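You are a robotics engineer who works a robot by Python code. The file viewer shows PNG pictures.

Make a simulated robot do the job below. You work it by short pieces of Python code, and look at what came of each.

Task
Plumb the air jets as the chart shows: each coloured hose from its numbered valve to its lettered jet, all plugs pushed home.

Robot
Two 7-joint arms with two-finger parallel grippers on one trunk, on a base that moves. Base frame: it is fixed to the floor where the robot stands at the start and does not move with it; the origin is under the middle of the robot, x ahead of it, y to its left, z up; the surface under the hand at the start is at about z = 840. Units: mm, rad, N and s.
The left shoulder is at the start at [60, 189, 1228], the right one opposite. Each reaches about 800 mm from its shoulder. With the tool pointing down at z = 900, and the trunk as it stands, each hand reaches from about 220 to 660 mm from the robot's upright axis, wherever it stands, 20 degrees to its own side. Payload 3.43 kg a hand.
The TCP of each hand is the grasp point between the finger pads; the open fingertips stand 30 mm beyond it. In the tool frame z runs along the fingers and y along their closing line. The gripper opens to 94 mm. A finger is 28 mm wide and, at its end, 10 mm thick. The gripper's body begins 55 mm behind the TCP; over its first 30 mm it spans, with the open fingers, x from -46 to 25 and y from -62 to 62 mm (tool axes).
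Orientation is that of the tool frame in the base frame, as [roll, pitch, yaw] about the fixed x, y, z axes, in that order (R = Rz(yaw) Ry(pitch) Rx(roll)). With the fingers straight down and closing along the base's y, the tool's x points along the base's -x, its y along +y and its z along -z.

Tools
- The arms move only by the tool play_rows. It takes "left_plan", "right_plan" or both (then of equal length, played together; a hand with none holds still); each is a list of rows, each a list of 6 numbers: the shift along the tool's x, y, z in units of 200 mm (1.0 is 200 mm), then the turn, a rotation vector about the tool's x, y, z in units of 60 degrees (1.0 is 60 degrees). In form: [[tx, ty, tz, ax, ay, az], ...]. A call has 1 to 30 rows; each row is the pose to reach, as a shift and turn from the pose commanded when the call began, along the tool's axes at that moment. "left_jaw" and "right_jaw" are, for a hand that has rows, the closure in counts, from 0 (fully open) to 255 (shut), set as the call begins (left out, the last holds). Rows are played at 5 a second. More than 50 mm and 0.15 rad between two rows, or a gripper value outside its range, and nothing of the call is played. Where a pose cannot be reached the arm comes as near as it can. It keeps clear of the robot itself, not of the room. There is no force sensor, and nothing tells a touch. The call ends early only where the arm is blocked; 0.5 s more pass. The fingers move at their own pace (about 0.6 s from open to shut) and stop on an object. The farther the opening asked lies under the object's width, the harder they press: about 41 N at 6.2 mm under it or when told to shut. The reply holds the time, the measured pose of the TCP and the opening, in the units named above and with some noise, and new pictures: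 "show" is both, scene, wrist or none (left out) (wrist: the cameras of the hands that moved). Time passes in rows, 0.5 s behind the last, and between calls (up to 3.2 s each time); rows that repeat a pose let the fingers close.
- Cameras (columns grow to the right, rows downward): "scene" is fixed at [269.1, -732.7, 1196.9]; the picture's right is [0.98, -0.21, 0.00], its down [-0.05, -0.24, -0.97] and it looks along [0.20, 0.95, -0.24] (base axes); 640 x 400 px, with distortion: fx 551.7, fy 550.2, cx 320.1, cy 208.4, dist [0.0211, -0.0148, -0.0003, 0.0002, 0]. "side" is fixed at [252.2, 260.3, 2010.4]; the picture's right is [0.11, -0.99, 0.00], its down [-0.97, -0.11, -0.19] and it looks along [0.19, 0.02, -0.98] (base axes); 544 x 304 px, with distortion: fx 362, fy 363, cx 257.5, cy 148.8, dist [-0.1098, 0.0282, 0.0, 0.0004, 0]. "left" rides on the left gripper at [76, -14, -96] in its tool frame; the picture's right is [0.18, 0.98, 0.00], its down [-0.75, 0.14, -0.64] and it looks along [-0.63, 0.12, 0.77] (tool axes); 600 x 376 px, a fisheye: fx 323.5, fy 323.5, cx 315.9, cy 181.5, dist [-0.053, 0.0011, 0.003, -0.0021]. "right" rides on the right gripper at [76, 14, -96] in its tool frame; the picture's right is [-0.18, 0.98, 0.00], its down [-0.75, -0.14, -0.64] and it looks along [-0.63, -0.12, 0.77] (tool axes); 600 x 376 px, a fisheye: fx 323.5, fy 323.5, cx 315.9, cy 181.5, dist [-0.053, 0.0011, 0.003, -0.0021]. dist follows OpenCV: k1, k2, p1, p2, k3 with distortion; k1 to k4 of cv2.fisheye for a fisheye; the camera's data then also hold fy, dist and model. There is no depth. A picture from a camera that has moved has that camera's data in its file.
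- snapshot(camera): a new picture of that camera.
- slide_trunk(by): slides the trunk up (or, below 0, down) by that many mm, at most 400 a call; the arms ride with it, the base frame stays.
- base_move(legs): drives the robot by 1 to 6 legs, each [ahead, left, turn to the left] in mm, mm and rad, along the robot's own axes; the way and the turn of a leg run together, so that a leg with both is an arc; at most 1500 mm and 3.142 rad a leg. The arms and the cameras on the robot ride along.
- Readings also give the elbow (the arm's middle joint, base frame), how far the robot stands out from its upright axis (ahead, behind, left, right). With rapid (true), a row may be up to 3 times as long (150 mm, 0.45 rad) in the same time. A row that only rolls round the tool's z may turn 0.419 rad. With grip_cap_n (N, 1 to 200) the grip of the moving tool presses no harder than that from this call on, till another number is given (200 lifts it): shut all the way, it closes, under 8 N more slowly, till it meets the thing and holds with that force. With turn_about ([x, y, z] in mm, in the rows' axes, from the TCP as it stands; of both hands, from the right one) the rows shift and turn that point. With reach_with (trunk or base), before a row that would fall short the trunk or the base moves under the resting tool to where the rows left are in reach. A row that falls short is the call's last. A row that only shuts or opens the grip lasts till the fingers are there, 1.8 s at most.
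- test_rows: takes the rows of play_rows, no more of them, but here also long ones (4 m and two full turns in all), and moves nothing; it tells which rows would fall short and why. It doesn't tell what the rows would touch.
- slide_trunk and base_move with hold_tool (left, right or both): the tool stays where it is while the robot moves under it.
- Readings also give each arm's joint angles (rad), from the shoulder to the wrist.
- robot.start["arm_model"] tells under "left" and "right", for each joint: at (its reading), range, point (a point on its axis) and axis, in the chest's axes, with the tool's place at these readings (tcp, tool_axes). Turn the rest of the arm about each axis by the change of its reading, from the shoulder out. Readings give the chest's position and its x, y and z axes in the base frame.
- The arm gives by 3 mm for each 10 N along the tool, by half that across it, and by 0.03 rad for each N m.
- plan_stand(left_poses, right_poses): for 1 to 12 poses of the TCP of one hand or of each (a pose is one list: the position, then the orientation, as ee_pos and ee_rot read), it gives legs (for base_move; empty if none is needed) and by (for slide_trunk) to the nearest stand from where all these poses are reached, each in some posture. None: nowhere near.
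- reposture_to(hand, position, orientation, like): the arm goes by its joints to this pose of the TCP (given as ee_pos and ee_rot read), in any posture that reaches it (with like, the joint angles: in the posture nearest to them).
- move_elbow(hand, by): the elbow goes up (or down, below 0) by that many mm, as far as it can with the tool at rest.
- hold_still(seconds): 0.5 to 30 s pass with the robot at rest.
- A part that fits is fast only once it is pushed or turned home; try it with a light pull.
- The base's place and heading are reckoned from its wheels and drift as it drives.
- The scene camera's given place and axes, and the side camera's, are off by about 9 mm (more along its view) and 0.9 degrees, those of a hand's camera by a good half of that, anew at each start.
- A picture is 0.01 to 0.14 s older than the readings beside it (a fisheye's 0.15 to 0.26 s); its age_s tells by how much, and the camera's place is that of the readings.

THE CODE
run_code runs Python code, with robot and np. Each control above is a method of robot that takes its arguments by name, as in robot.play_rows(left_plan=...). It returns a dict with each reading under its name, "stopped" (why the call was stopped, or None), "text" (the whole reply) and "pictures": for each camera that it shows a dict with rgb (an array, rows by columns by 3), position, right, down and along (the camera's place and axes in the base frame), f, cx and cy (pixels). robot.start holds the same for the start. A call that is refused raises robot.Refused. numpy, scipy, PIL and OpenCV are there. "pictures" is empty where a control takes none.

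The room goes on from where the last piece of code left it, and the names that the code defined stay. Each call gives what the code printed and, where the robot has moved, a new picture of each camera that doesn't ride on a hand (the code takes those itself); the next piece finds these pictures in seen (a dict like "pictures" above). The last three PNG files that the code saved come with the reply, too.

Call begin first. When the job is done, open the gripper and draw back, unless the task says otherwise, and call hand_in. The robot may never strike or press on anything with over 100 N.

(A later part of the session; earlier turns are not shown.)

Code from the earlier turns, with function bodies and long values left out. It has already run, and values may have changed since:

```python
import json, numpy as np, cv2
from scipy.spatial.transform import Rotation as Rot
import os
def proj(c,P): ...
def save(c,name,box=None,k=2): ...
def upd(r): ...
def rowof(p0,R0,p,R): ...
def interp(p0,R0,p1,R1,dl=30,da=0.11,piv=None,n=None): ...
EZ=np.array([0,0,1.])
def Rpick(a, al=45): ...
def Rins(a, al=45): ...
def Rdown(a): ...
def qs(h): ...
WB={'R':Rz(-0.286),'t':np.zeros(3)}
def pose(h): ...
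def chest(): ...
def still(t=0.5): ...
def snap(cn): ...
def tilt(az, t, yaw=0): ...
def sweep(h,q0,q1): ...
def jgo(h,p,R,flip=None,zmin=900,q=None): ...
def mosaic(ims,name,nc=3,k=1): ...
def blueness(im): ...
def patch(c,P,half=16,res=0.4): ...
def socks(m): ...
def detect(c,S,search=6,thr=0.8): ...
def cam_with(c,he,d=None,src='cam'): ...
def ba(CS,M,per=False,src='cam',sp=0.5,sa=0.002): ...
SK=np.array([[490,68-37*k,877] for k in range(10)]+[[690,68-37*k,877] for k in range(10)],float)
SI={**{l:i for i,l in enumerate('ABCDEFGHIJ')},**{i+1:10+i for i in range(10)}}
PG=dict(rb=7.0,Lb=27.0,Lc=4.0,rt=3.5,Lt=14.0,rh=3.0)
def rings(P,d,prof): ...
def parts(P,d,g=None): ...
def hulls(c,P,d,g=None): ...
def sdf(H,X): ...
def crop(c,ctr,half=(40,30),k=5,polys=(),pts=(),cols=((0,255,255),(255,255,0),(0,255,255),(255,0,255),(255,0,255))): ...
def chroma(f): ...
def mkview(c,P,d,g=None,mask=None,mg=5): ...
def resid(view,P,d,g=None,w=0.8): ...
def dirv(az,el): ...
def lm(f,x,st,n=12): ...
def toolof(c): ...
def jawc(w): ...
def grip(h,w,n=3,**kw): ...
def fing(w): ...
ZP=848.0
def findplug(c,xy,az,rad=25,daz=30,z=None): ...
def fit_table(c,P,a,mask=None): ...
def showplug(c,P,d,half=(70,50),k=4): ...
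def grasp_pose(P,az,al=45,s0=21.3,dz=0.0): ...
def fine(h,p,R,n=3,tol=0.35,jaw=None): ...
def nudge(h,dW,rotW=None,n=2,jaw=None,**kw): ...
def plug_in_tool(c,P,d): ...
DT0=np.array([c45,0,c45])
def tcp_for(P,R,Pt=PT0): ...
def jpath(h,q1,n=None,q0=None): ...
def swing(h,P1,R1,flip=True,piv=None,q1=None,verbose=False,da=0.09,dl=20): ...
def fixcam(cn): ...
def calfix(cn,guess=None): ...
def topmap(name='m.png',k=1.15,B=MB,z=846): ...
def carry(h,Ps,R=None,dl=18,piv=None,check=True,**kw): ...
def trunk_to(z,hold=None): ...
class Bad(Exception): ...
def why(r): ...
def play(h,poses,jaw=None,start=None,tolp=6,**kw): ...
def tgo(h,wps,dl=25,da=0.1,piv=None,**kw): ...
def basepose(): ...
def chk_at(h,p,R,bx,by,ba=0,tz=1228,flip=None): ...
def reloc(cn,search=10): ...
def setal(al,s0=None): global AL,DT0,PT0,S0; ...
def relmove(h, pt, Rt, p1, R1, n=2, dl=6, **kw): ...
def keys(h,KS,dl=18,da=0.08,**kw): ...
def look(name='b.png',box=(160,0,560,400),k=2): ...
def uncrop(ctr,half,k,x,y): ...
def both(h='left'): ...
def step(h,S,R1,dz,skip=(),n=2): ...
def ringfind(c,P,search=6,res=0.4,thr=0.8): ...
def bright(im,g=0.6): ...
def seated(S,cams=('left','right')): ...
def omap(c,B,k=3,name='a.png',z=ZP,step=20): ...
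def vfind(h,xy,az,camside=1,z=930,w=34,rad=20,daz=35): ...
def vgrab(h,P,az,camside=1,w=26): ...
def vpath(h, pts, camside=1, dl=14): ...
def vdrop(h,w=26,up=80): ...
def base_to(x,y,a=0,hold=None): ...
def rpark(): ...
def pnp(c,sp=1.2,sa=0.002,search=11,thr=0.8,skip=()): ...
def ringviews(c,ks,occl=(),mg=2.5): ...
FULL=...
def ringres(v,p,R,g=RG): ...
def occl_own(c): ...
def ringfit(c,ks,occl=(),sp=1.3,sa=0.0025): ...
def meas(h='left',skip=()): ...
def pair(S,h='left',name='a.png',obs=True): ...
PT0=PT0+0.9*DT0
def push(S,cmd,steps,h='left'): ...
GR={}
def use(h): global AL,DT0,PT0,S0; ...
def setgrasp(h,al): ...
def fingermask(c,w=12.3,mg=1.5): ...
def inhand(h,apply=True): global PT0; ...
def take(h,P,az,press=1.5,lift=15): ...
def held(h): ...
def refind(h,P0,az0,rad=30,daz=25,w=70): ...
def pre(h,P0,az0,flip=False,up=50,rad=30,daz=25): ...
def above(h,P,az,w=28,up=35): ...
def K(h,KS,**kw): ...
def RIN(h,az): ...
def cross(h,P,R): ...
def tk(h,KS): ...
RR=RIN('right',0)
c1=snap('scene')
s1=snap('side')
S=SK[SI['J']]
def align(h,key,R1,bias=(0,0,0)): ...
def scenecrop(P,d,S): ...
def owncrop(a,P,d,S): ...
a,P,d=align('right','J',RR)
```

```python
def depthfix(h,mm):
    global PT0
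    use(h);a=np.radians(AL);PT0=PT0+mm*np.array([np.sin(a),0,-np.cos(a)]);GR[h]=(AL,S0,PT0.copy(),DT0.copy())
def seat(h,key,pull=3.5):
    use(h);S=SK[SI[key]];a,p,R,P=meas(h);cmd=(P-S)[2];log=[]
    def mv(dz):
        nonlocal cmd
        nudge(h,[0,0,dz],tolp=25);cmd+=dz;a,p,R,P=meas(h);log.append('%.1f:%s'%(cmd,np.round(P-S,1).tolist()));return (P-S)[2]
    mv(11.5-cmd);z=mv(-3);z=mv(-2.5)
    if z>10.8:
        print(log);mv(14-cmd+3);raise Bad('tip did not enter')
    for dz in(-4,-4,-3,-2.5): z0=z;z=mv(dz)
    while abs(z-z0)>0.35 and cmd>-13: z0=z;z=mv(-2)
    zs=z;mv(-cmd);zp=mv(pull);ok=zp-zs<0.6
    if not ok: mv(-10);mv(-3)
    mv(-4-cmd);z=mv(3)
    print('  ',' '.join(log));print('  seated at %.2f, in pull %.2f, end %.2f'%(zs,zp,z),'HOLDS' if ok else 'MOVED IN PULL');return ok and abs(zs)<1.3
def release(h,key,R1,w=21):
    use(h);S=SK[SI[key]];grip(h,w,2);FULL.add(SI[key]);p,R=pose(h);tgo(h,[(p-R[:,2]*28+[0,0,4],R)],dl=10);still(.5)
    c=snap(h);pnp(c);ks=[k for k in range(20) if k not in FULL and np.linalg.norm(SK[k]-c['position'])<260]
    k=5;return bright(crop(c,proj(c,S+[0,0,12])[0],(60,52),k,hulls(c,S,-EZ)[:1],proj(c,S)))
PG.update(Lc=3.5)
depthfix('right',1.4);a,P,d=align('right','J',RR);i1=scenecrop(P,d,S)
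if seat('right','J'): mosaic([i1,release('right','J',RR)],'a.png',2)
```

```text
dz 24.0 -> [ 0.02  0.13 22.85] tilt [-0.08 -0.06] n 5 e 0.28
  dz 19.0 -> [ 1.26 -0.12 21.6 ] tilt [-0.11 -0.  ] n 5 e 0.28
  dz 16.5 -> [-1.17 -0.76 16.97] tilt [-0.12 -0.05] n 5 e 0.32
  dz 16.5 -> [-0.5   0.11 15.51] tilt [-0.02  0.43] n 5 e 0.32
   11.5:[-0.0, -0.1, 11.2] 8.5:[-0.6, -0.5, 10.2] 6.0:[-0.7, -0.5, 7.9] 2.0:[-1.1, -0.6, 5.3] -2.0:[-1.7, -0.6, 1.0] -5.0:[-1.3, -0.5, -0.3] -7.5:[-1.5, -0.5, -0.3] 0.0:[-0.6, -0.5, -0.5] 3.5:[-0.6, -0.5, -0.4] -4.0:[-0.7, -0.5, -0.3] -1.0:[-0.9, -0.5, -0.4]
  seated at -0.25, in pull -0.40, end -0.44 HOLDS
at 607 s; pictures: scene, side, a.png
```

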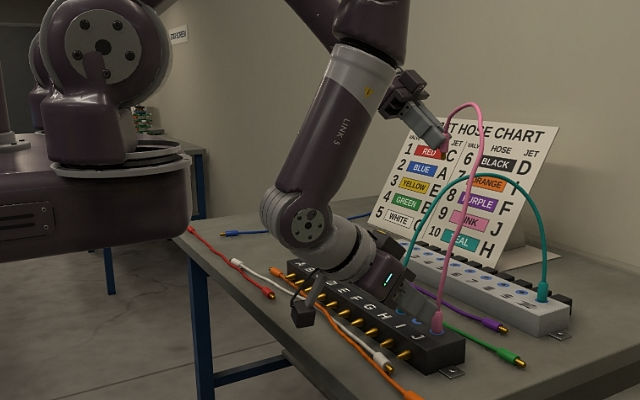

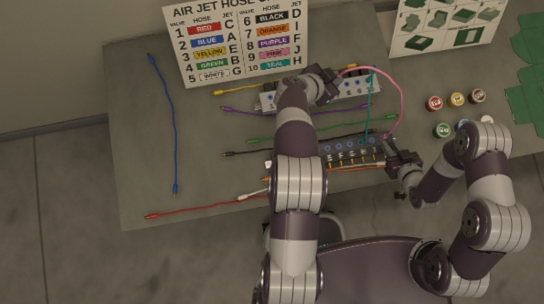

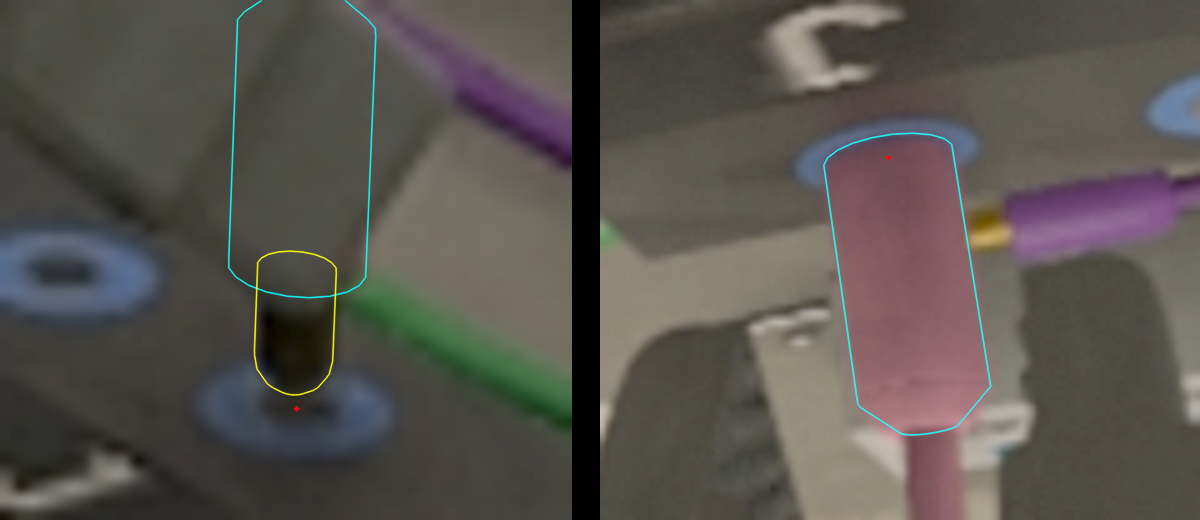

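```python
def rretreat(key):
    S=SK[SI[key]];K('right',[(S+[-45,0,55],Rins(0,55)),(S+[-75,0,150],Rins(0,75))])
rretreat('J');rpark()
base_to(150,-58,0,'left')
RV=RIN('left',-58);S=SK[SI[9]]
K('left',[((670,-180,1000),RV),(S+[0,8,70],RV),(S+[0,0,40],RV)],dl=14);still(.5)
use('left');a,p,R,P=meas('left');print(P-S,a['n'],a['e'])
mosaic([crop(snap('scene'),(480,230),(130,125),2),a],'a.png',2,1.3)
```

```text
right [ 417. -263. 1028.] [ 0.18  0.35 -0.02  2.56 -1.24 -0.05  1.06] span 280
base [147.7  -55.03  -0.01] 
left [ 690. -227.  916.] [-0.48  0.77  0.87  0.98  2.15  0.48 -2.56] span 397
[-0.71  2.45 39.61] 3 0.21844744733005458
at 621 s; pictures: scene, side, a.png
```

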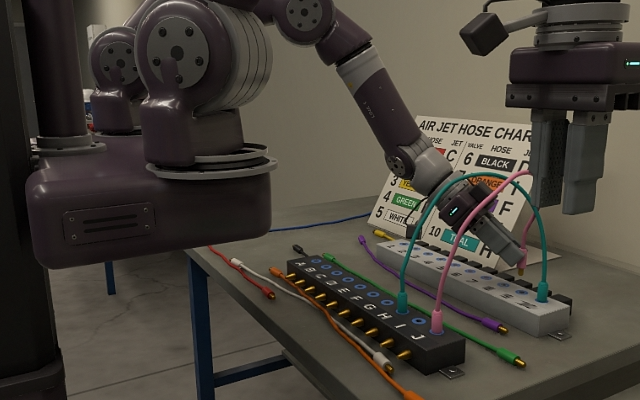

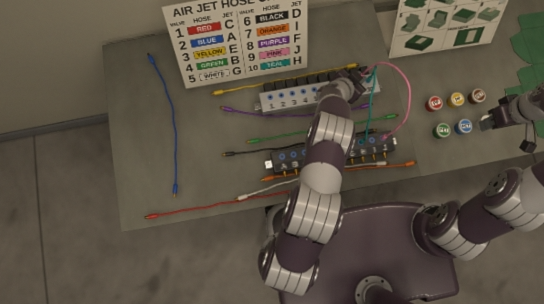

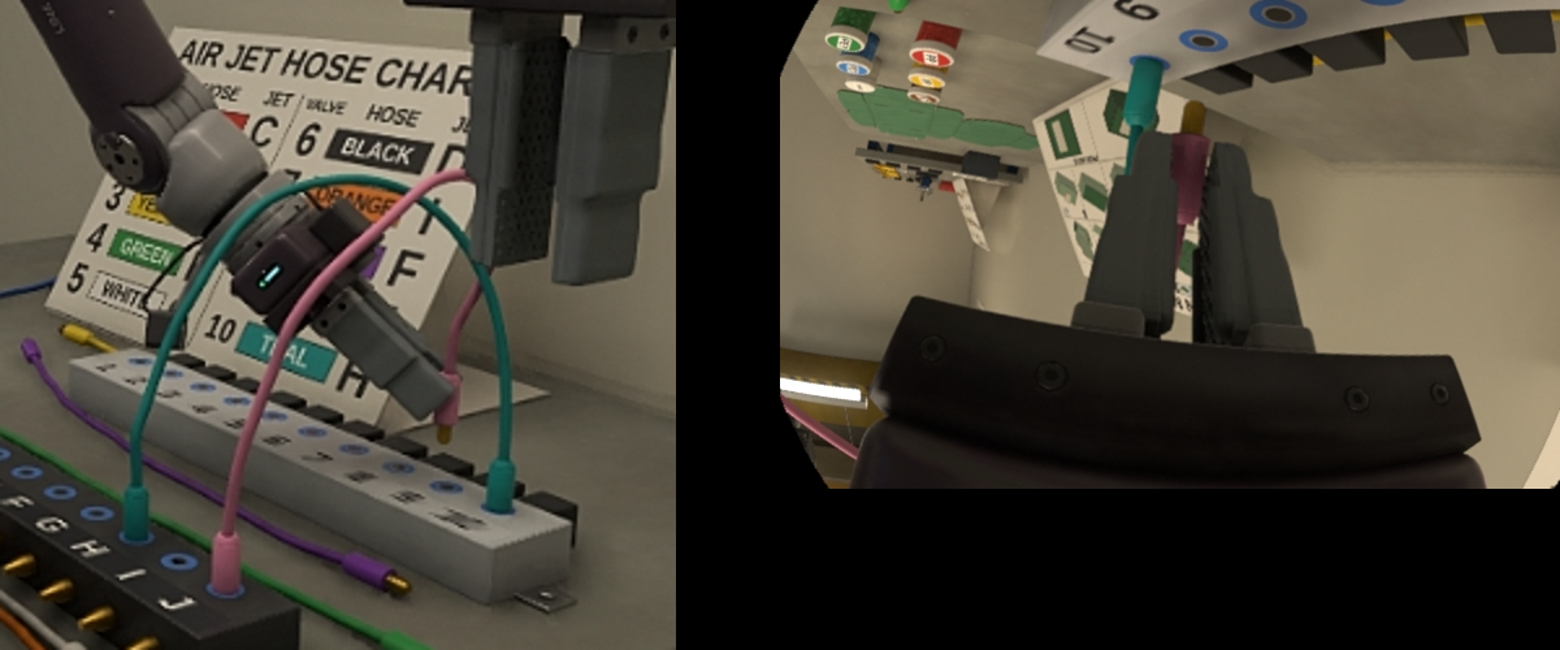

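```python
depthfix('left',0.7);a,P,d=align('left',9,RV)
mosaic([owncrop(a,P,d,S),scenecrop(P,d,S)],'a.png',2)
```

```text
dz 24.0 -> [-0.69  0.73 26.01] tilt [0.23 0.32] n 4 e 0.24
  dz 19.0 -> [ 0.35  0.27 19.5 ] tilt [-0.52  0.19] n 4 e 0.25
  dz 16.5 -> [ 0.46 -1.13 14.17] tilt [-0.   -0.07] n 4 e 0.27
  dz 16.5 -> [ 0.03 -0.22 15.89] tilt [ 0.05 -0.1 ] n 4 e 0.28
at 624 s; pictures: scene, side, a.png
```

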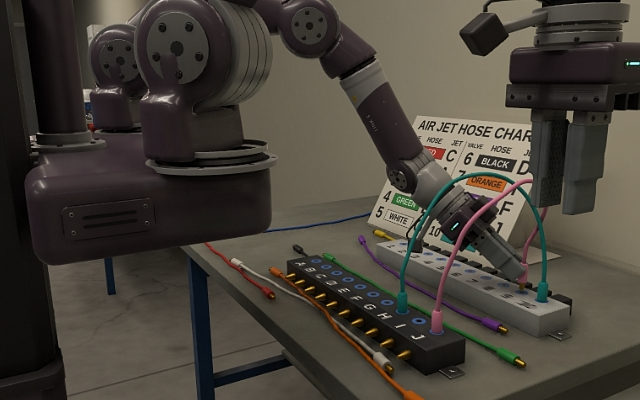

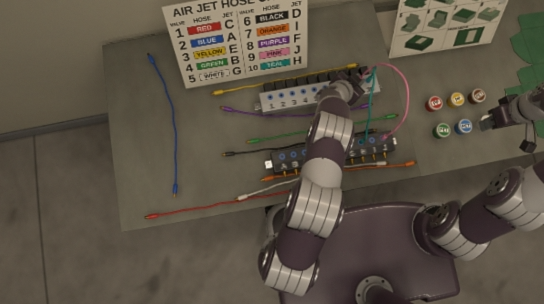

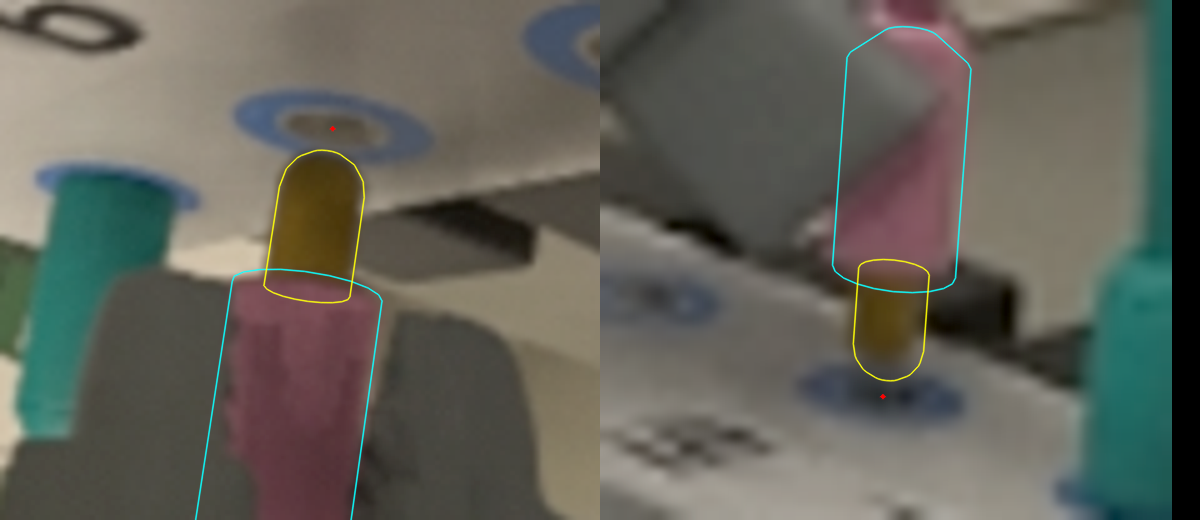

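```python
if seat('left',9):
    mosaic([release('left',9,RV)],'a.png',1)
    p,R=pose('left');tgo('left',[(p-R[:,2]*70+[0,50,40],R)])
```

```text
11.5:[-0.0, -0.3, 13.8] 8.5:[0.4, -0.2, 10.6] 6.0:[0.4, -0.2, 9.8] 2.0:[0.5, -0.1, 5.9] -2.0:[0.4, -0.1, 4.0] -5.0:[0.5, -0.1, 1.2] -7.5:[0.4, -0.1, -0.8] -9.5:[0.5, -0.1, -0.8] 0.0:[0.6, -0.2, -0.8] 3.5:[0.6, -0.2, -0.7] -4.0:[0.4, -0.2, -0.4] -1.0:[0.6, -0.1, -0.5]
  seated at -0.82, in pull -0.72, end -0.49 HOLDS
at 637 s; pictures: scene, side, a.png
```

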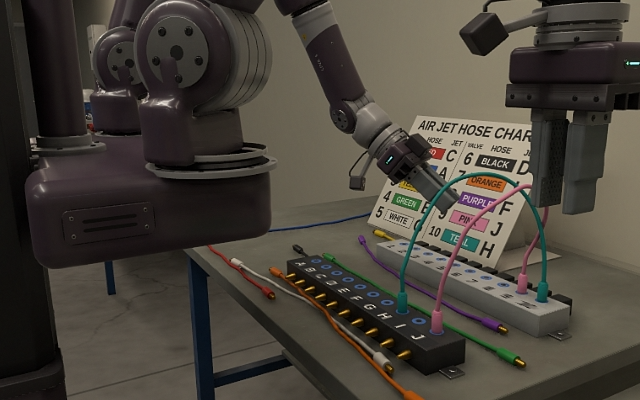

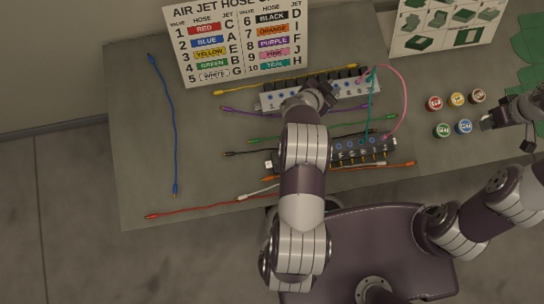

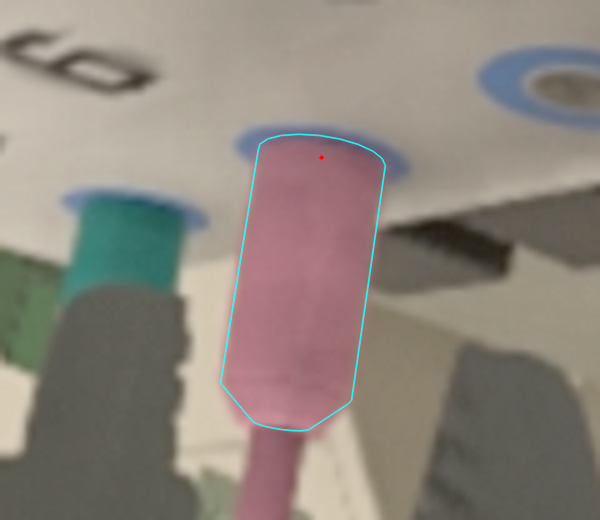

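```python
def setgrasp(h,al):
    setal(al);a=np.radians(al);GR[h]=(AL,S0,PT0+0.6*np.array([np.sin(a),0,-np.cos(a)]),DT0.copy());use(h)
def bestbase(h,P,az,al,xs=(100,140,180),ys=range(-60,601,40),tz=1250):
    setal(al);pg,Rg=grasp_pose(np.r_[P[:2],ZP],az,AL,S0);o=[]
    for x in xs:
        for y in ys:
            if x>145 and not -66<=y<=300: continue
            o.append((round(float(chk_at(h,pg,Rg,x,y,0,tz,False)[1]),2),x,y))
    use(h);return sorted(o)[::-1][:6]
print(bestbase('left',(693,222),67,42))
setgrasp('left',42)
jgo('left',(600,80,1060),Rdown(100),flip=False,zmin=930)
base_to(175,-40);trunk_to(1255);still(.5);reloc('left')
P,az=pre('left',np.array([693,222.]),67)
```

```text
[(0.25, 180, -60), (0.25, 140, -60), (0.23, 180, -20), (0.22, 140, -20), (0.22, 100, -60), (0.2, 180, 20)]
base [176.21 -44.7   -0.01] 
reloc n 12 rms 0.07 shift [-0.01  1.19  0.55] yaw 0.0030
found 6.2 [690.26 226.09 848.  ] 65.69554365081376 0.6859576171237555 [-0.2   0.98  0.47  1.43 -1.47  0.72 -0.4 ]
at 647 s; pictures: scene, side, a.png
```

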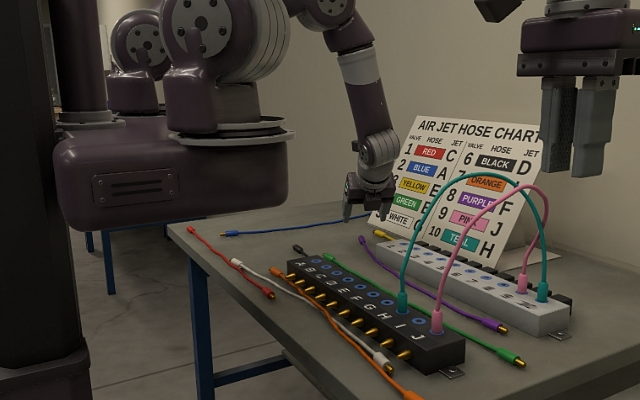

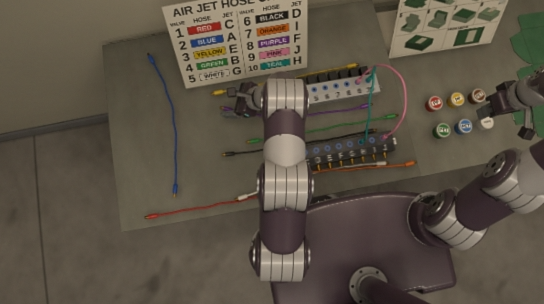

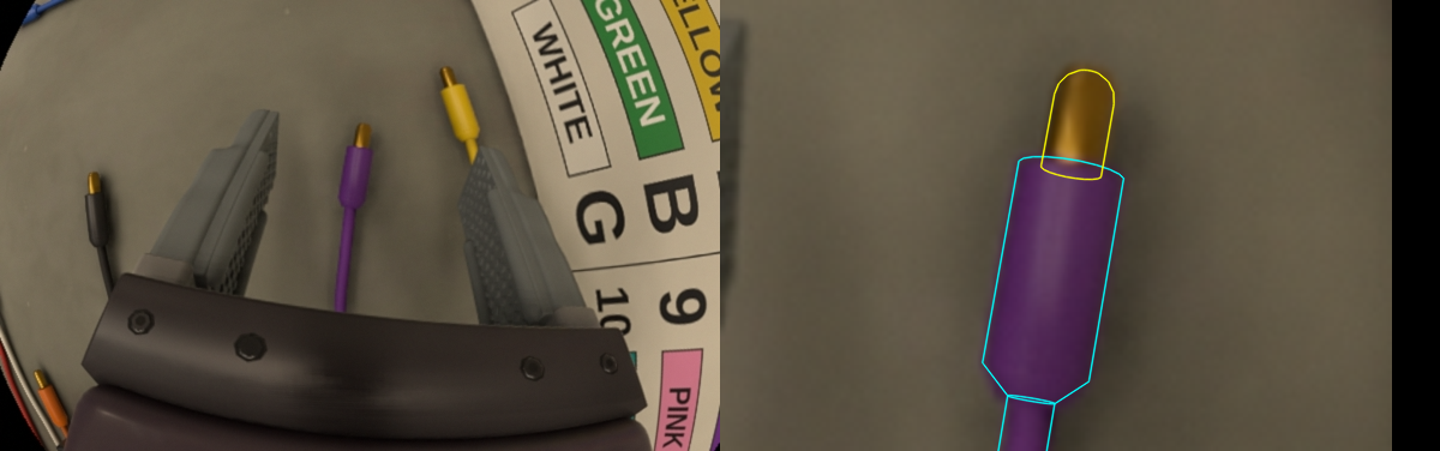

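```python
def pullout(xl,yend=655,z=925,ymid=None):
    # left hand holds a plug; draw the hose out along X=xl
    P=held('left');bx,by,_=basepose()
    K('left',[((P[0]*.5+(xl+bx-136)*.5,P[1]+8,890),Rpick(85,20)),((xl+bx-136,P[1]+20,z),Rdown(90))],dl=12)
    dy=min(yend-45-held('left')[1],500-by)
    base_to(136,by+dy)
    if by+dy<490: base_to(136,500,0,'left')
    K('left',[((xl,yend-25,z),tilt(-90,15)),((xl,yend,z),tilt(-88,32))],dl=10);still(.5)
above('left',P,az);take('left',P,az)
pullout(595);topmap(B=(330,800,-350,700),k=1.2)
```

```text
at [691.15 225.28 848.  ] 65.6 0.72 tool err [-1.84  0.83 14.72]
  at [690.46 223.45 848.  ] 65.4 0.74 tool err [ 0.97 -0.09  2.27]
  before closing: err [ 0.41 -0.67 -0.1 ] [-0.19  1.11  0.51  1.31 -1.57  0.71 -0.32]
  opening 12.1
  in hand: axial 0.89 lateral 0.01 e 0.79
left [637. 245. 926.] [ 0.23  0.88  0.13  1.75  0.01  0.37 -1.8 ] span 749
base [135.26 329.76  -0.01] 
base [136.89 499.53  -0.01] 
left [596. 655. 925.] [ 0.23  0.86  0.34  1.61  0.96  0.69 -2.62] span 626
at 668 s; pictures: scene, side, a.png, m.png
```

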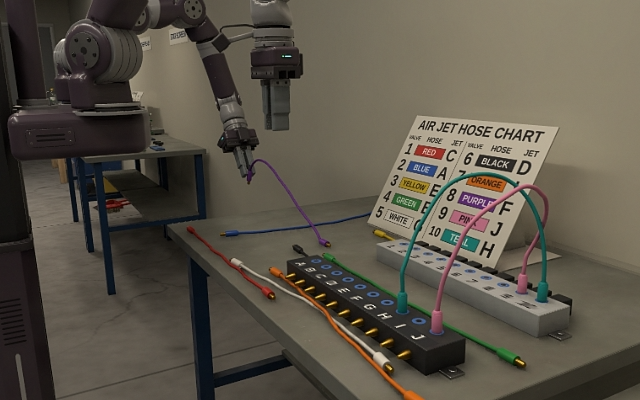

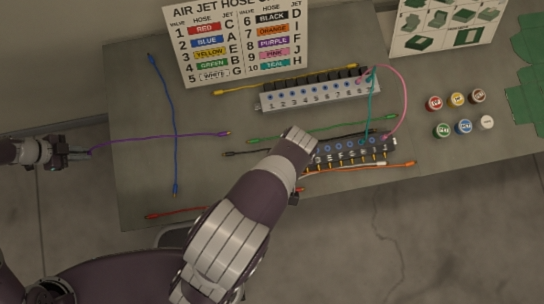

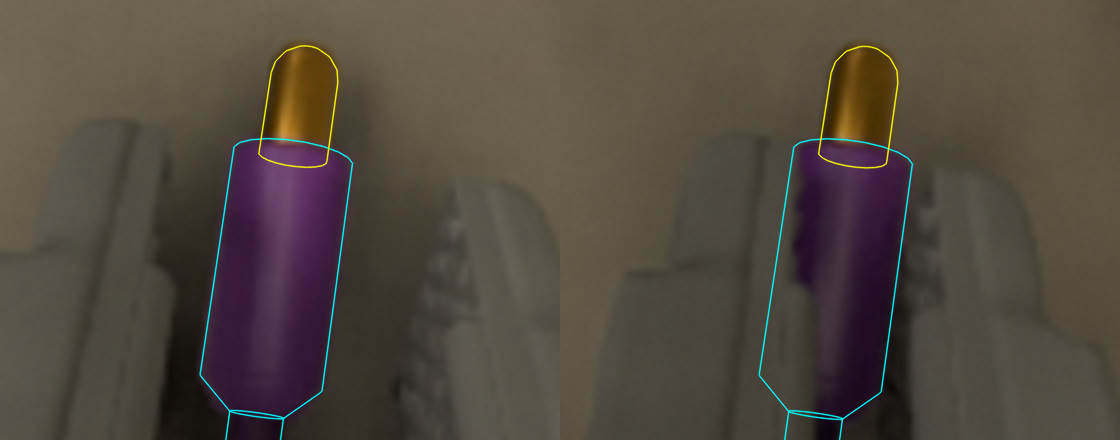

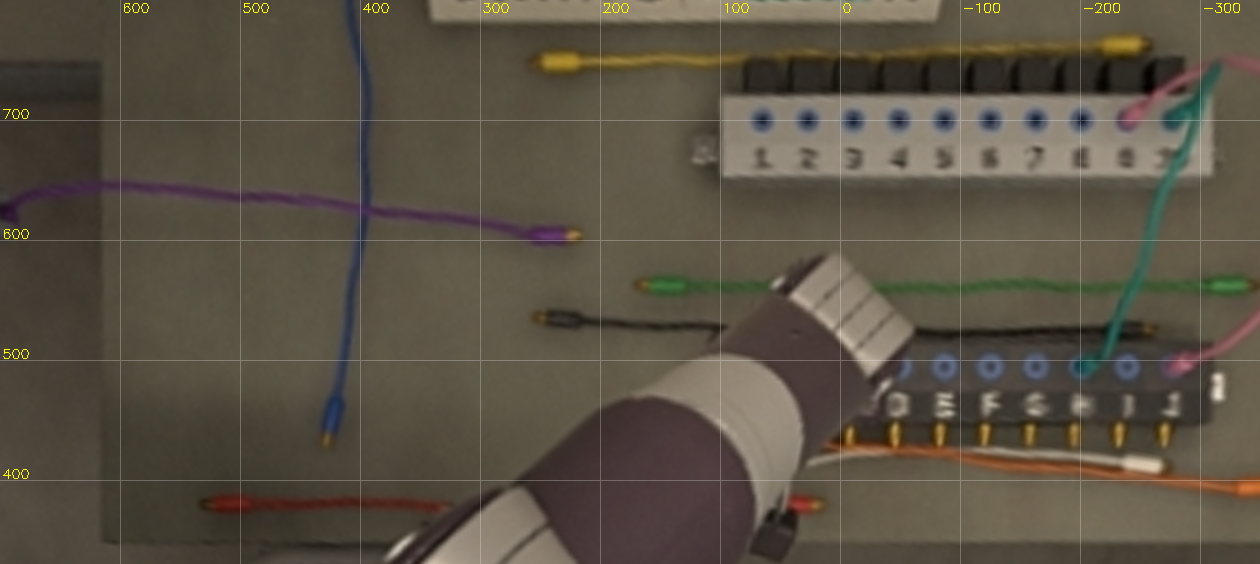

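```python
def rightpick(P0,az0,al=42):
    setgrasp('right',al);P0=np.array(P0,float)
    jgo('right',(P0[0]-50,P0[1]-20,1060),Rdown(-110),flip=False,zmin=930)
    P,az=pre('right',P0,az0,up=50);os.replace('a.png','f.png')
    if np.linalg.norm(P[:2]-P0)>22 or abs(az-az0)>20: raise Bad('moved')
    above('right',P,az);take('right',P,az)
rightpick((603,228),-90)
```

```text
found 6.3 [605.46 227.45 848.  ] -90.29802263189889 0.7344422723103301 [-0.21  1.14  0.11  1.61 -1.09  0.83 -0.38]
  at [606.47 227.63 848.  ] -90.2 0.78 tool err [ 0.01 -0.03 15.26]
  at [604.83 229.18 848.  ] -90.3 0.79 tool err [ 0.8  -0.27  2.73]
  before closing: err [-0.51  0.46  0.33] [-0.21  1.29  0.12  1.48 -1.12  0.82 -0.34]
  opening 12.3
  in hand: axial 0.94 lateral 1.37 e 0.95
at 680 s; pictures: scene, side, f.png, a.png
```

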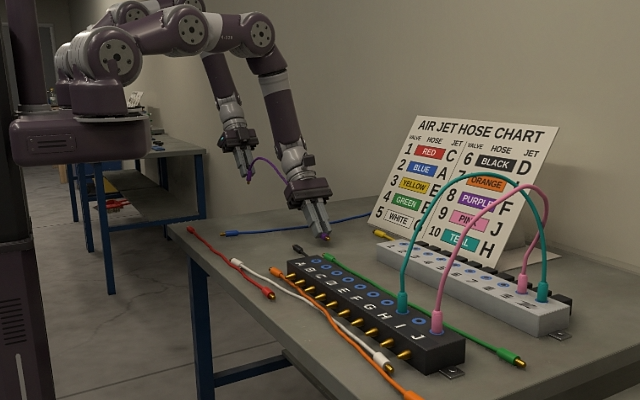

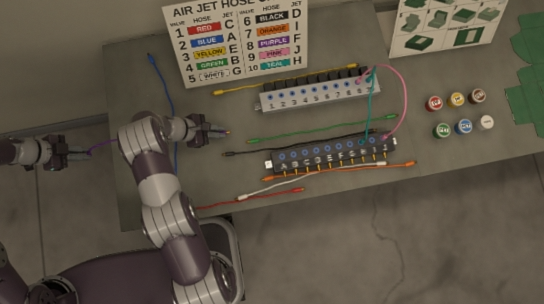

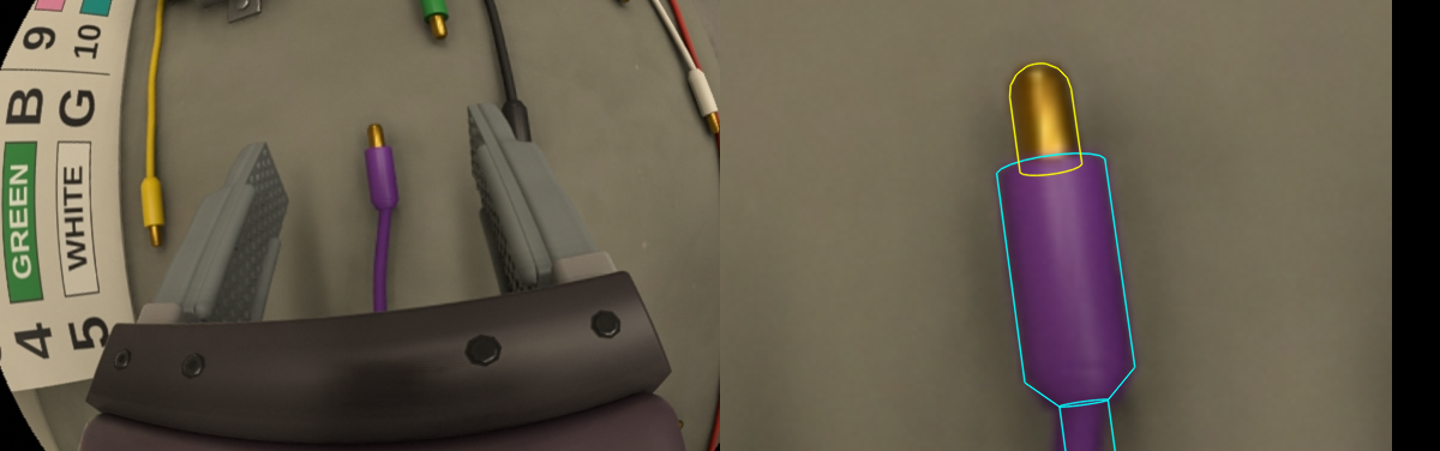

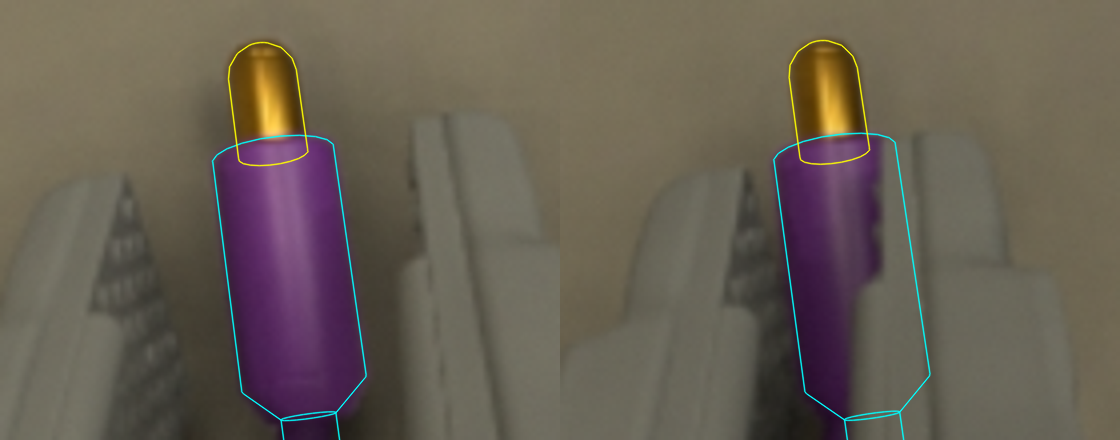

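```python
def liftboth():
    P=held('right');RR=RIN('right',0)
    K('right',[((P[0]-10,P[1]+30,920),Rpick(-90,20)),((min(P[0],590),300,1000),Rdown(-100))])
    K('left',[((620,590,1040),tilt(-85,35))])
    trunk_to(1330,'both')
    K('right',[((570,300,1110),Rdown(-170))])
    K('left',[((690,510,1135),tilt(-70,42))])
    K('right',[((580,300,1110),tilt(0,10)),((575,300,1135),RR)])
    K('left',[((700,480,1140),tilt(-65,48))])
    if abs(qs('right')[4])>1: raise Bad('wrist')
def tojet(key,dyl=165):
    S=SK[SI[key]];RR=RIN('right',0);bx,by,_=basepose()
    base_to(62,by+S[1]+20-held('right')[1])
    K('left',[((640,S[1]+dyl,1140),tilt(-65,48))]);K('right',[((482,S[1],1130),RR)])
    trunk_to(1250)
    K('right',[((484,S[1],960),RR),((488,S[1],922),RR)],dl=14);still(.5)
    use('right');a,p,R,P=meas('right');print('above',key,P-S,a['n'],a.get('e'))
    if np.hypot(*(P-S)[:2])>9: save(a,'a.png');raise Bad('far off')
def ready(h,key,R):
    use(h);im,x=inhand(h);a,P,d=align(h,key,R);S=SK[SI[key]]
    mosaic([im,owncrop(a,P,d,S),scenecrop(P,d,S)],'a.png',3)
liftboth();tojet('F');RR=RIN('right',0);ready('right','F',RR)
```

```text
right [ 589.  301. 1000.] [ 0.    0.71 -0.02  1.94 -0.    0.51 -1.4 ] span 362
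left [ 620.  590. 1040.] [ 0.09  0.65  0.15  1.78  0.93  0.8  -2.31] span 294
right [ 569.  299. 1110.] [ 0.03  0.62 -0.02  2.    0.01  0.54 -0.22] span 304
left [ 690.  510. 1136.] [-0.07  0.74  0.12  1.67  1.26  0.7  -2.19] span 245
Traceback (most recent call last):
  File "code83", line 3, in K
    use(h);r=keys(h,KS,**kw);print(h,held(h).round(),qs(h),'span %.0f'%np.linalg.norm(held('left')-held('right')))
             ~~~~^^^^^^^^^^^
  File "code38", line 3, in keys
    wp=[(np.array(P,float)-R@PT0,R) for P,R in KS];return tgo(h,wp,dl,da,PT0,**kw)
                                                          ~~~^^^^^^^^^^^^^^^^^^^^^
  File "code33", line 17, in tgo
    return play(h,path(h,wps,dl,da,piv),**kw)
  File "code33", line 12, in play
    if r.get('stopped') or e>tolp or ea>0.06: raise Bad('off %.1f %.3f q=%s %s'%(e,ea,qs(h),why(r)))
                                              ^^^^^^^^^^^^^^^^^^^^^^^^^^^^^^^^^^^^^^^^^^^^^^^^^^^^^^
Bad: off 10.0 0.222 q=[ 0.06 -0.3   1.15  1.84  2.83  0.16 -2.88] right hand out of reach, approached as far as the arm can: row 11 (row 11: joint 2, 5 at its end (1 is at the shoulder); short by 4.0 mm and 0.07 rad)
at 697 s; pictures: scene, side
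```

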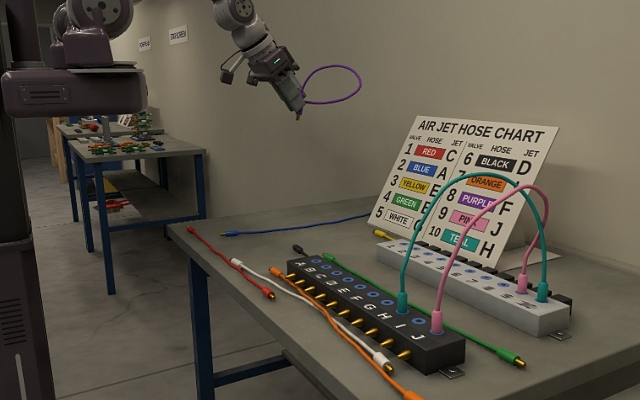

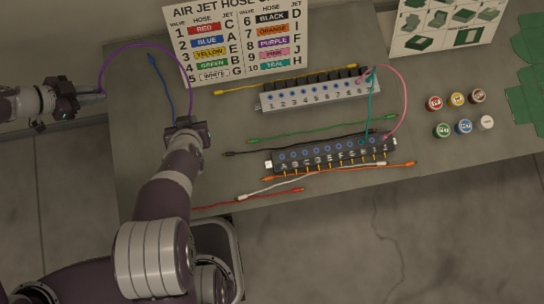

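```python
use('right');RR=RIN('right',0);print(held('right'),qs('right'),chest()[0])
for tz in(1200,1250,1330):
  for rel in(250,330,400):
    o=[]
    for zz in(880,1000,1130):
        p=tcp_for((490,-117,zz),RR,PT0);q,m=chk_at('right',p,RR,62,-117-rel+189,0,tz,False);o.append('%s %.2f'%(np.round(q,1) if q is not None else None,m))
    print(tz,rel,' | '.join(o))
```

```text
[ 576.54  299.55 1127.01] [ 0.06 -0.3   1.15  1.84  2.83  0.16 -2.88] [ 138.49  501.46 1327.78]
1200 250 [-0.9  0.3  1.3  1.2 -2.   0.7  2.8] 0.19 | [-0.9  0.1  1.   1.6 -1.8  0.7  2.6] 0.31 | [-0.9  0.3  0.   2.2 -1.5  0.6  2.2] 0.32
1200 330 [-1.1  0.5  1.3  0.8 -1.6  0.7  2.4] 0.26 | [-1.1  0.4  0.6  1.6 -1.6  0.7  2.4] 0.26 | [-1.1  0.3  0.4  1.7 -1.2  0.8  2. ] 0.21
1200 400 [-1.1  1.1  0.3  1.4 -1.6  0.7  2.6] 0.22 | [-1.1  0.9 -0.1  1.8 -1.4  0.7  2.3] 0.21 | [-1.1  0.4  0.5  1.3 -1.1  0.9  1.8] 0.09
1250 250 [-0.9  0.5  1.5  0.9 -2.   0.7  2.8] 0.19 | [-0.9  0.1  1.3  1.3 -1.8  0.7  2.6] 0.31 | [-0.9  0.1  0.6  1.9 -1.6  0.6  2.3] 0.32
1250 330 [-1.1  0.7  1.4  0.6 -1.6  0.7  2.4] 0.26 | [-1.1  0.4  1.   1.3 -1.6  0.7  2.4] 0.26 | [-1.1  0.4  0.3  1.8 -1.4  0.7  2.2] 0.25
1250 400 [-1.1  1.1  0.5  1.1 -1.6  0.7  2.6] 0.22 | [-1.1  0.9  0.1  1.6 -1.5  0.7  2.4] 0.22 | [-1.1  0.5  0.3  1.5 -1.2  0.8  2. ] 0.15
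1330 250 [-0.9  0.8  1.5  0.5 -2.   0.7  2.8] 0.16 | [-0.9  0.4  1.3  1.2 -2.   0.7  2.8] 0.19 | [-0.9  0.1  1.   1.6 -1.8  0.7  2.6] 0.31
1330 330 [-1.1  1.   1.2  0.5 -1.7  0.7  2.6] 0.25 | [-1.1  0.5  1.3  0.8 -1.6  0.7  2.4] 0.26 | [-1.1  0.4  0.6  1.6 -1.6  0.7  2.4] 0.26
1330 400 [-1.1  1.4  0.4  0.9 -1.6  0.7  2.6] 0.22 | [-1.1  1.1  0.3  1.3 -1.6  0.7  2.6] 0.22 | [-1.1  0.9 -0.1  1.8 -1.4  0.7  2.3] 0.21
at 697 s; pictures: none, as the robot has not moved
```

```python
Rx=lambda a:Rot.from_rotvec([a,0,0]).as_matrix()
Rc=pose('right')[1];KS=[((590,300,1120),Rx(0.3)@Rc),((580,300,1110),Rx(0.3)@Rdown(180)),((575,300,1115),Rdown(180))]
print(tk('right',KS))
for k in KS: K('right',[k],da=0.05)
```

```text
every row is in reach
right [ 590.  299. 1120.] [ 0.28  0.12  0.73  2.02  2.13  0.49 -2.26] span 233
right [ 581.  300. 1111.] [ 0.21  0.7  -0.05  1.93  0.48  0.68 -0.61] span 237
right [ 575.  300. 1115.] [ 0.02  0.64 -0.05  1.98  0.    0.58 -0.03] span 240
at 703 s; pictures: scene, side
```

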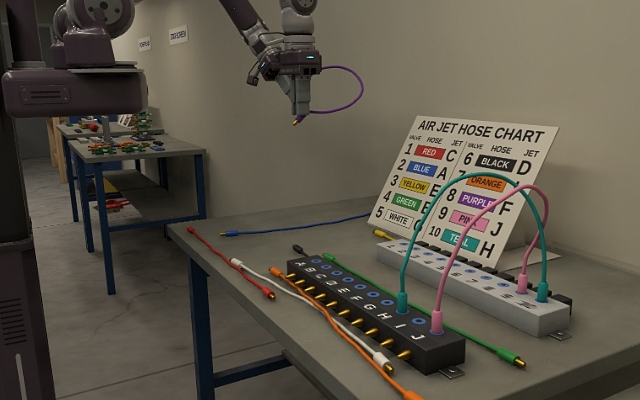

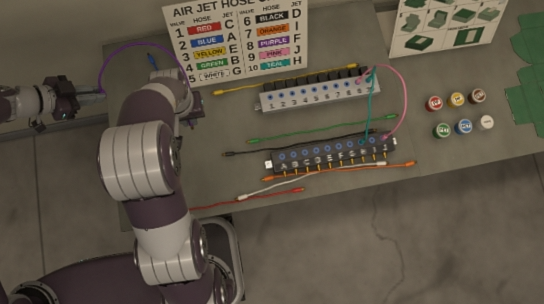

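```python
def K2(KL,KR,dl=18,da=0.07,dry=False):
    # same number of keys for both hands; each key (plug point, R)
    st={h:pose(h) for h in('left','right')};PS={'left':[],'right':[]};WP={'left':[],'right':[]};cur=dict(st)
    for kl,kr in zip(KL,KR):
        tg={h:(np.array(P,float)-R@GR[h][2],R) for h,(P,R) in(('left',kl),('right',kr))}
        n=max(len(interp(*cur[h],*tg[h],dl,da,GR[h][2])) for h in tg)
        for h in tg: PS[h]+=interp(*cur[h],*tg[h],piv=GR[h][2],n=n);WP[h].append(tg[h]);cur[h]=tg[h]
    rows=lambda h,s0,L:[[float(x) for x in rowof(*s0,p,R)] for p,R in L]
    idx=np.unique(np.linspace(0,len(PS['left'])-1,min(30,len(PS['left']))).round().astype(int))
    t=robot.test_rows(**{h+'_plan':rows(h,st[h],[PS[h][i] for i in idx]) for h in PS})['text']
    if dry: return t[:400]
    if 'every' not in t: raise Bad(t)
    for i in range(0,len(PS['left']),30):
        r=upd(robot.play_rows(**{h+'_plan':rows(h,st[h],PS[h][i:i+30]) for h in PS}))
        for h in PS:
            st[h]=PS[h][i:i+30][-1];e=np.linalg.norm(pose(h)[0]-st[h][0]);ea=Rot.from_matrix(st[h][1].T@pose(h)[1]).magnitude()
            if r.get('stopped') or e>6 or ea>0.06: raise Bad('off %s %.1f %.3f q=%s %s'%(h,e,ea,qs(h),why(r)))
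    for h in PS: print(h,held(h).round(),qs(h))
RR=RIN('right',0);RLc=tilt(-55,45)
KL=[((700,640,1135),tilt(-60,42)),((715,790,1135),RLc)];KR=[((560,470,1120),tilt(0,12)),((560,630,1135),RR)]
print(K2(KL,KR,dry=True))
```

```text
every row is in reach
at 703 s; pictures: scene, side
```

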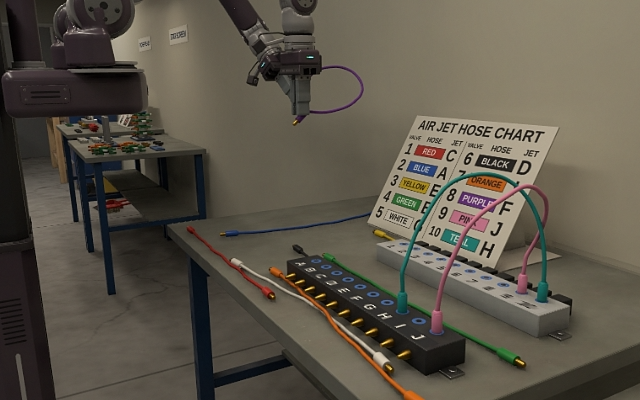

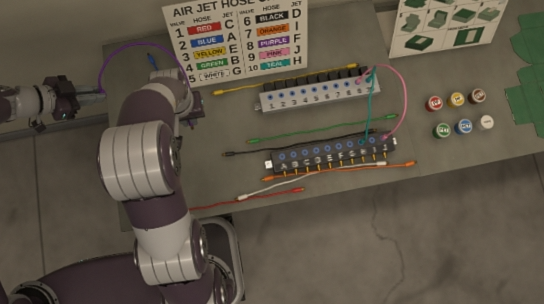

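```python
K2(KL,KR)
def tojet(key,dyl=165):
    S=SK[SI[key]];RR=RIN('right',0);bx,by,_=basepose()
    base_to(62,by+S[1]-held('right')[1])
    K('right',[((482,S[1],1130),RR)])
    trunk_to(1250)
    K('right',[((484,S[1],960),RR),((488,S[1],922),RR)],dl=14);still(.5)
    use('right');a,p,R,P=meas('right');print('above',key,P-S,a['n'],a.get('e'))
    if np.hypot(*(P-S)[:2])>9: save(a,'a.png');raise Bad('far off')
tojet('F');ready('right','F',RR)
```

```text
left [ 716.  791. 1134.] [ 0.52  1.   -0.15  1.56  1.04  0.95 -2.21]
right [ 560.  634. 1134.] [-1.05  0.43  0.58  1.68 -1.64  0.71  2.52]
base [  65.53 -244.15   -0.01] 
right [ 482. -120. 1129.] [-1.04  0.4   0.61  1.7  -1.69  0.69  2.56] span 231
right [ 489. -118.  920.] [-1.03  0.71  0.8   1.39 -1.91  0.73  2.85] span 262
above F [-2.18 -8.15 43.97] 8 0.26758299272861646
  in hand: axial 0.12 lateral -0.61 e 0.89
  dz 24.0 -> [ 0.4  -1.22 24.51] tilt [ 0.01 -0.38] n 8 e 0.29
  dz 19.0 -> [ 0.15  1.02 20.09] tilt [0.16 0.01] n 8 e 0.32
  dz 16.5 -> [ 0.    0.23 16.09] tilt [-0.16  0.12] n 8 e 0.33
at 722 s; pictures: scene, side, a.png
```

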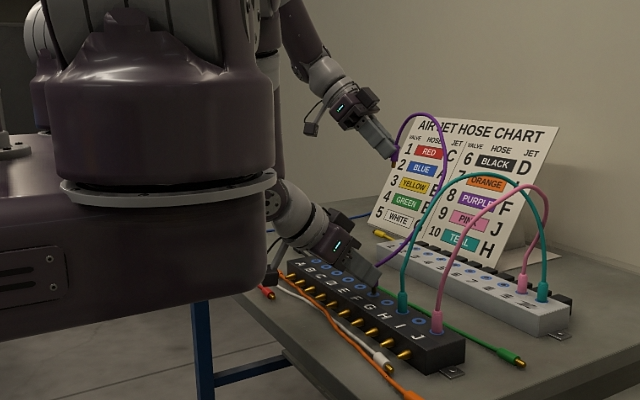

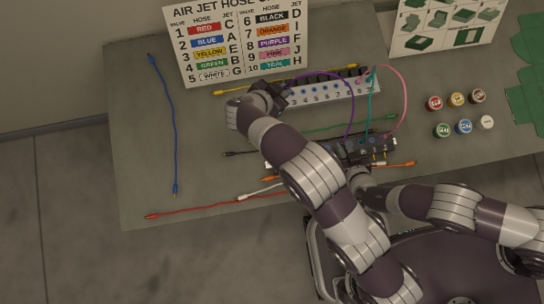

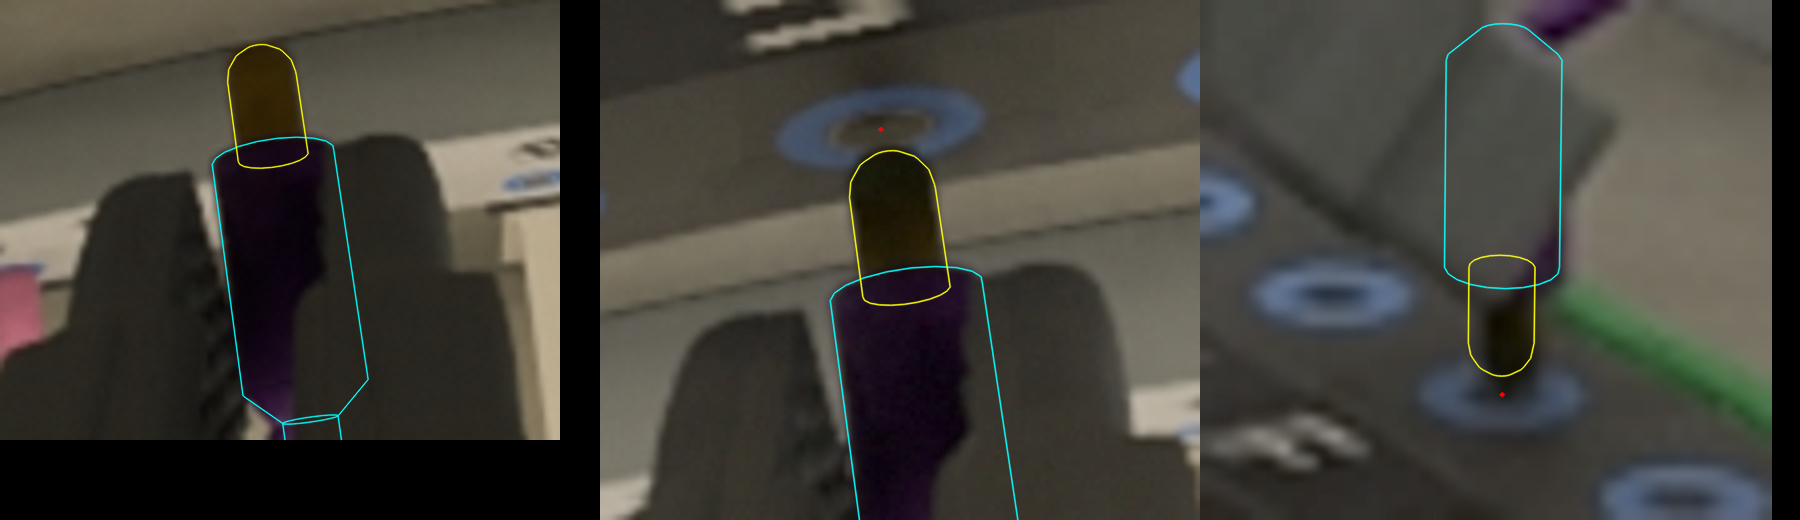

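```python
def absorb(h):
    use(h);a,p,R,P=meas(h)
    if a.get('n',0)>=3:
        WB['t']=WB['t']+np.r_[a['d'][:2],0];print('absorb',a['d'][:3])
absorb('right');depthfix('right',-0.9);a,P,d=align('right','F',RR)
if seat('right','F'): mosaic([release('right','F',RR),crop(snap('scene'),(430,220),(130,125),2)],'a.png',2)
```

```text
absorb [ 0.18 -7.3   3.76]
  dz 24.0 -> [-0.36  0.12 23.  ] tilt [-0.07 -0.04] n 8 e 0.30
  dz 19.0 -> [ 0.85  0.1  18.93] tilt [-0.06 -0.07] n 8 e 0.31
  dz 16.5 -> [ 0.12 -0.23 17.45] tilt [0.05 0.06] n 8 e 0.32
   11.5:[-0.4, -0.4, 12.5] 8.5:[-0.2, 0.0, 10.3] 6.0:[-0.3, 0.0, 8.5] 2.0:[-0.4, 0.1, 5.8] -2.0:[-0.4, 0.1, 1.5] -5.0:[-0.5, 0.1, 0.5] -7.5:[-0.4, 0.2, 0.4] 0.0:[0.1, 0.3, 0.2] 3.5:[0.0, 0.3, 0.2] -4.0:[-0.2, 0.2, 0.3] -1.0:[-0.2, 0.2, 0.3]
  seated at 0.41, in pull 0.23, end 0.28 HOLDS
at 742 s; pictures: scene, side, a.png
```

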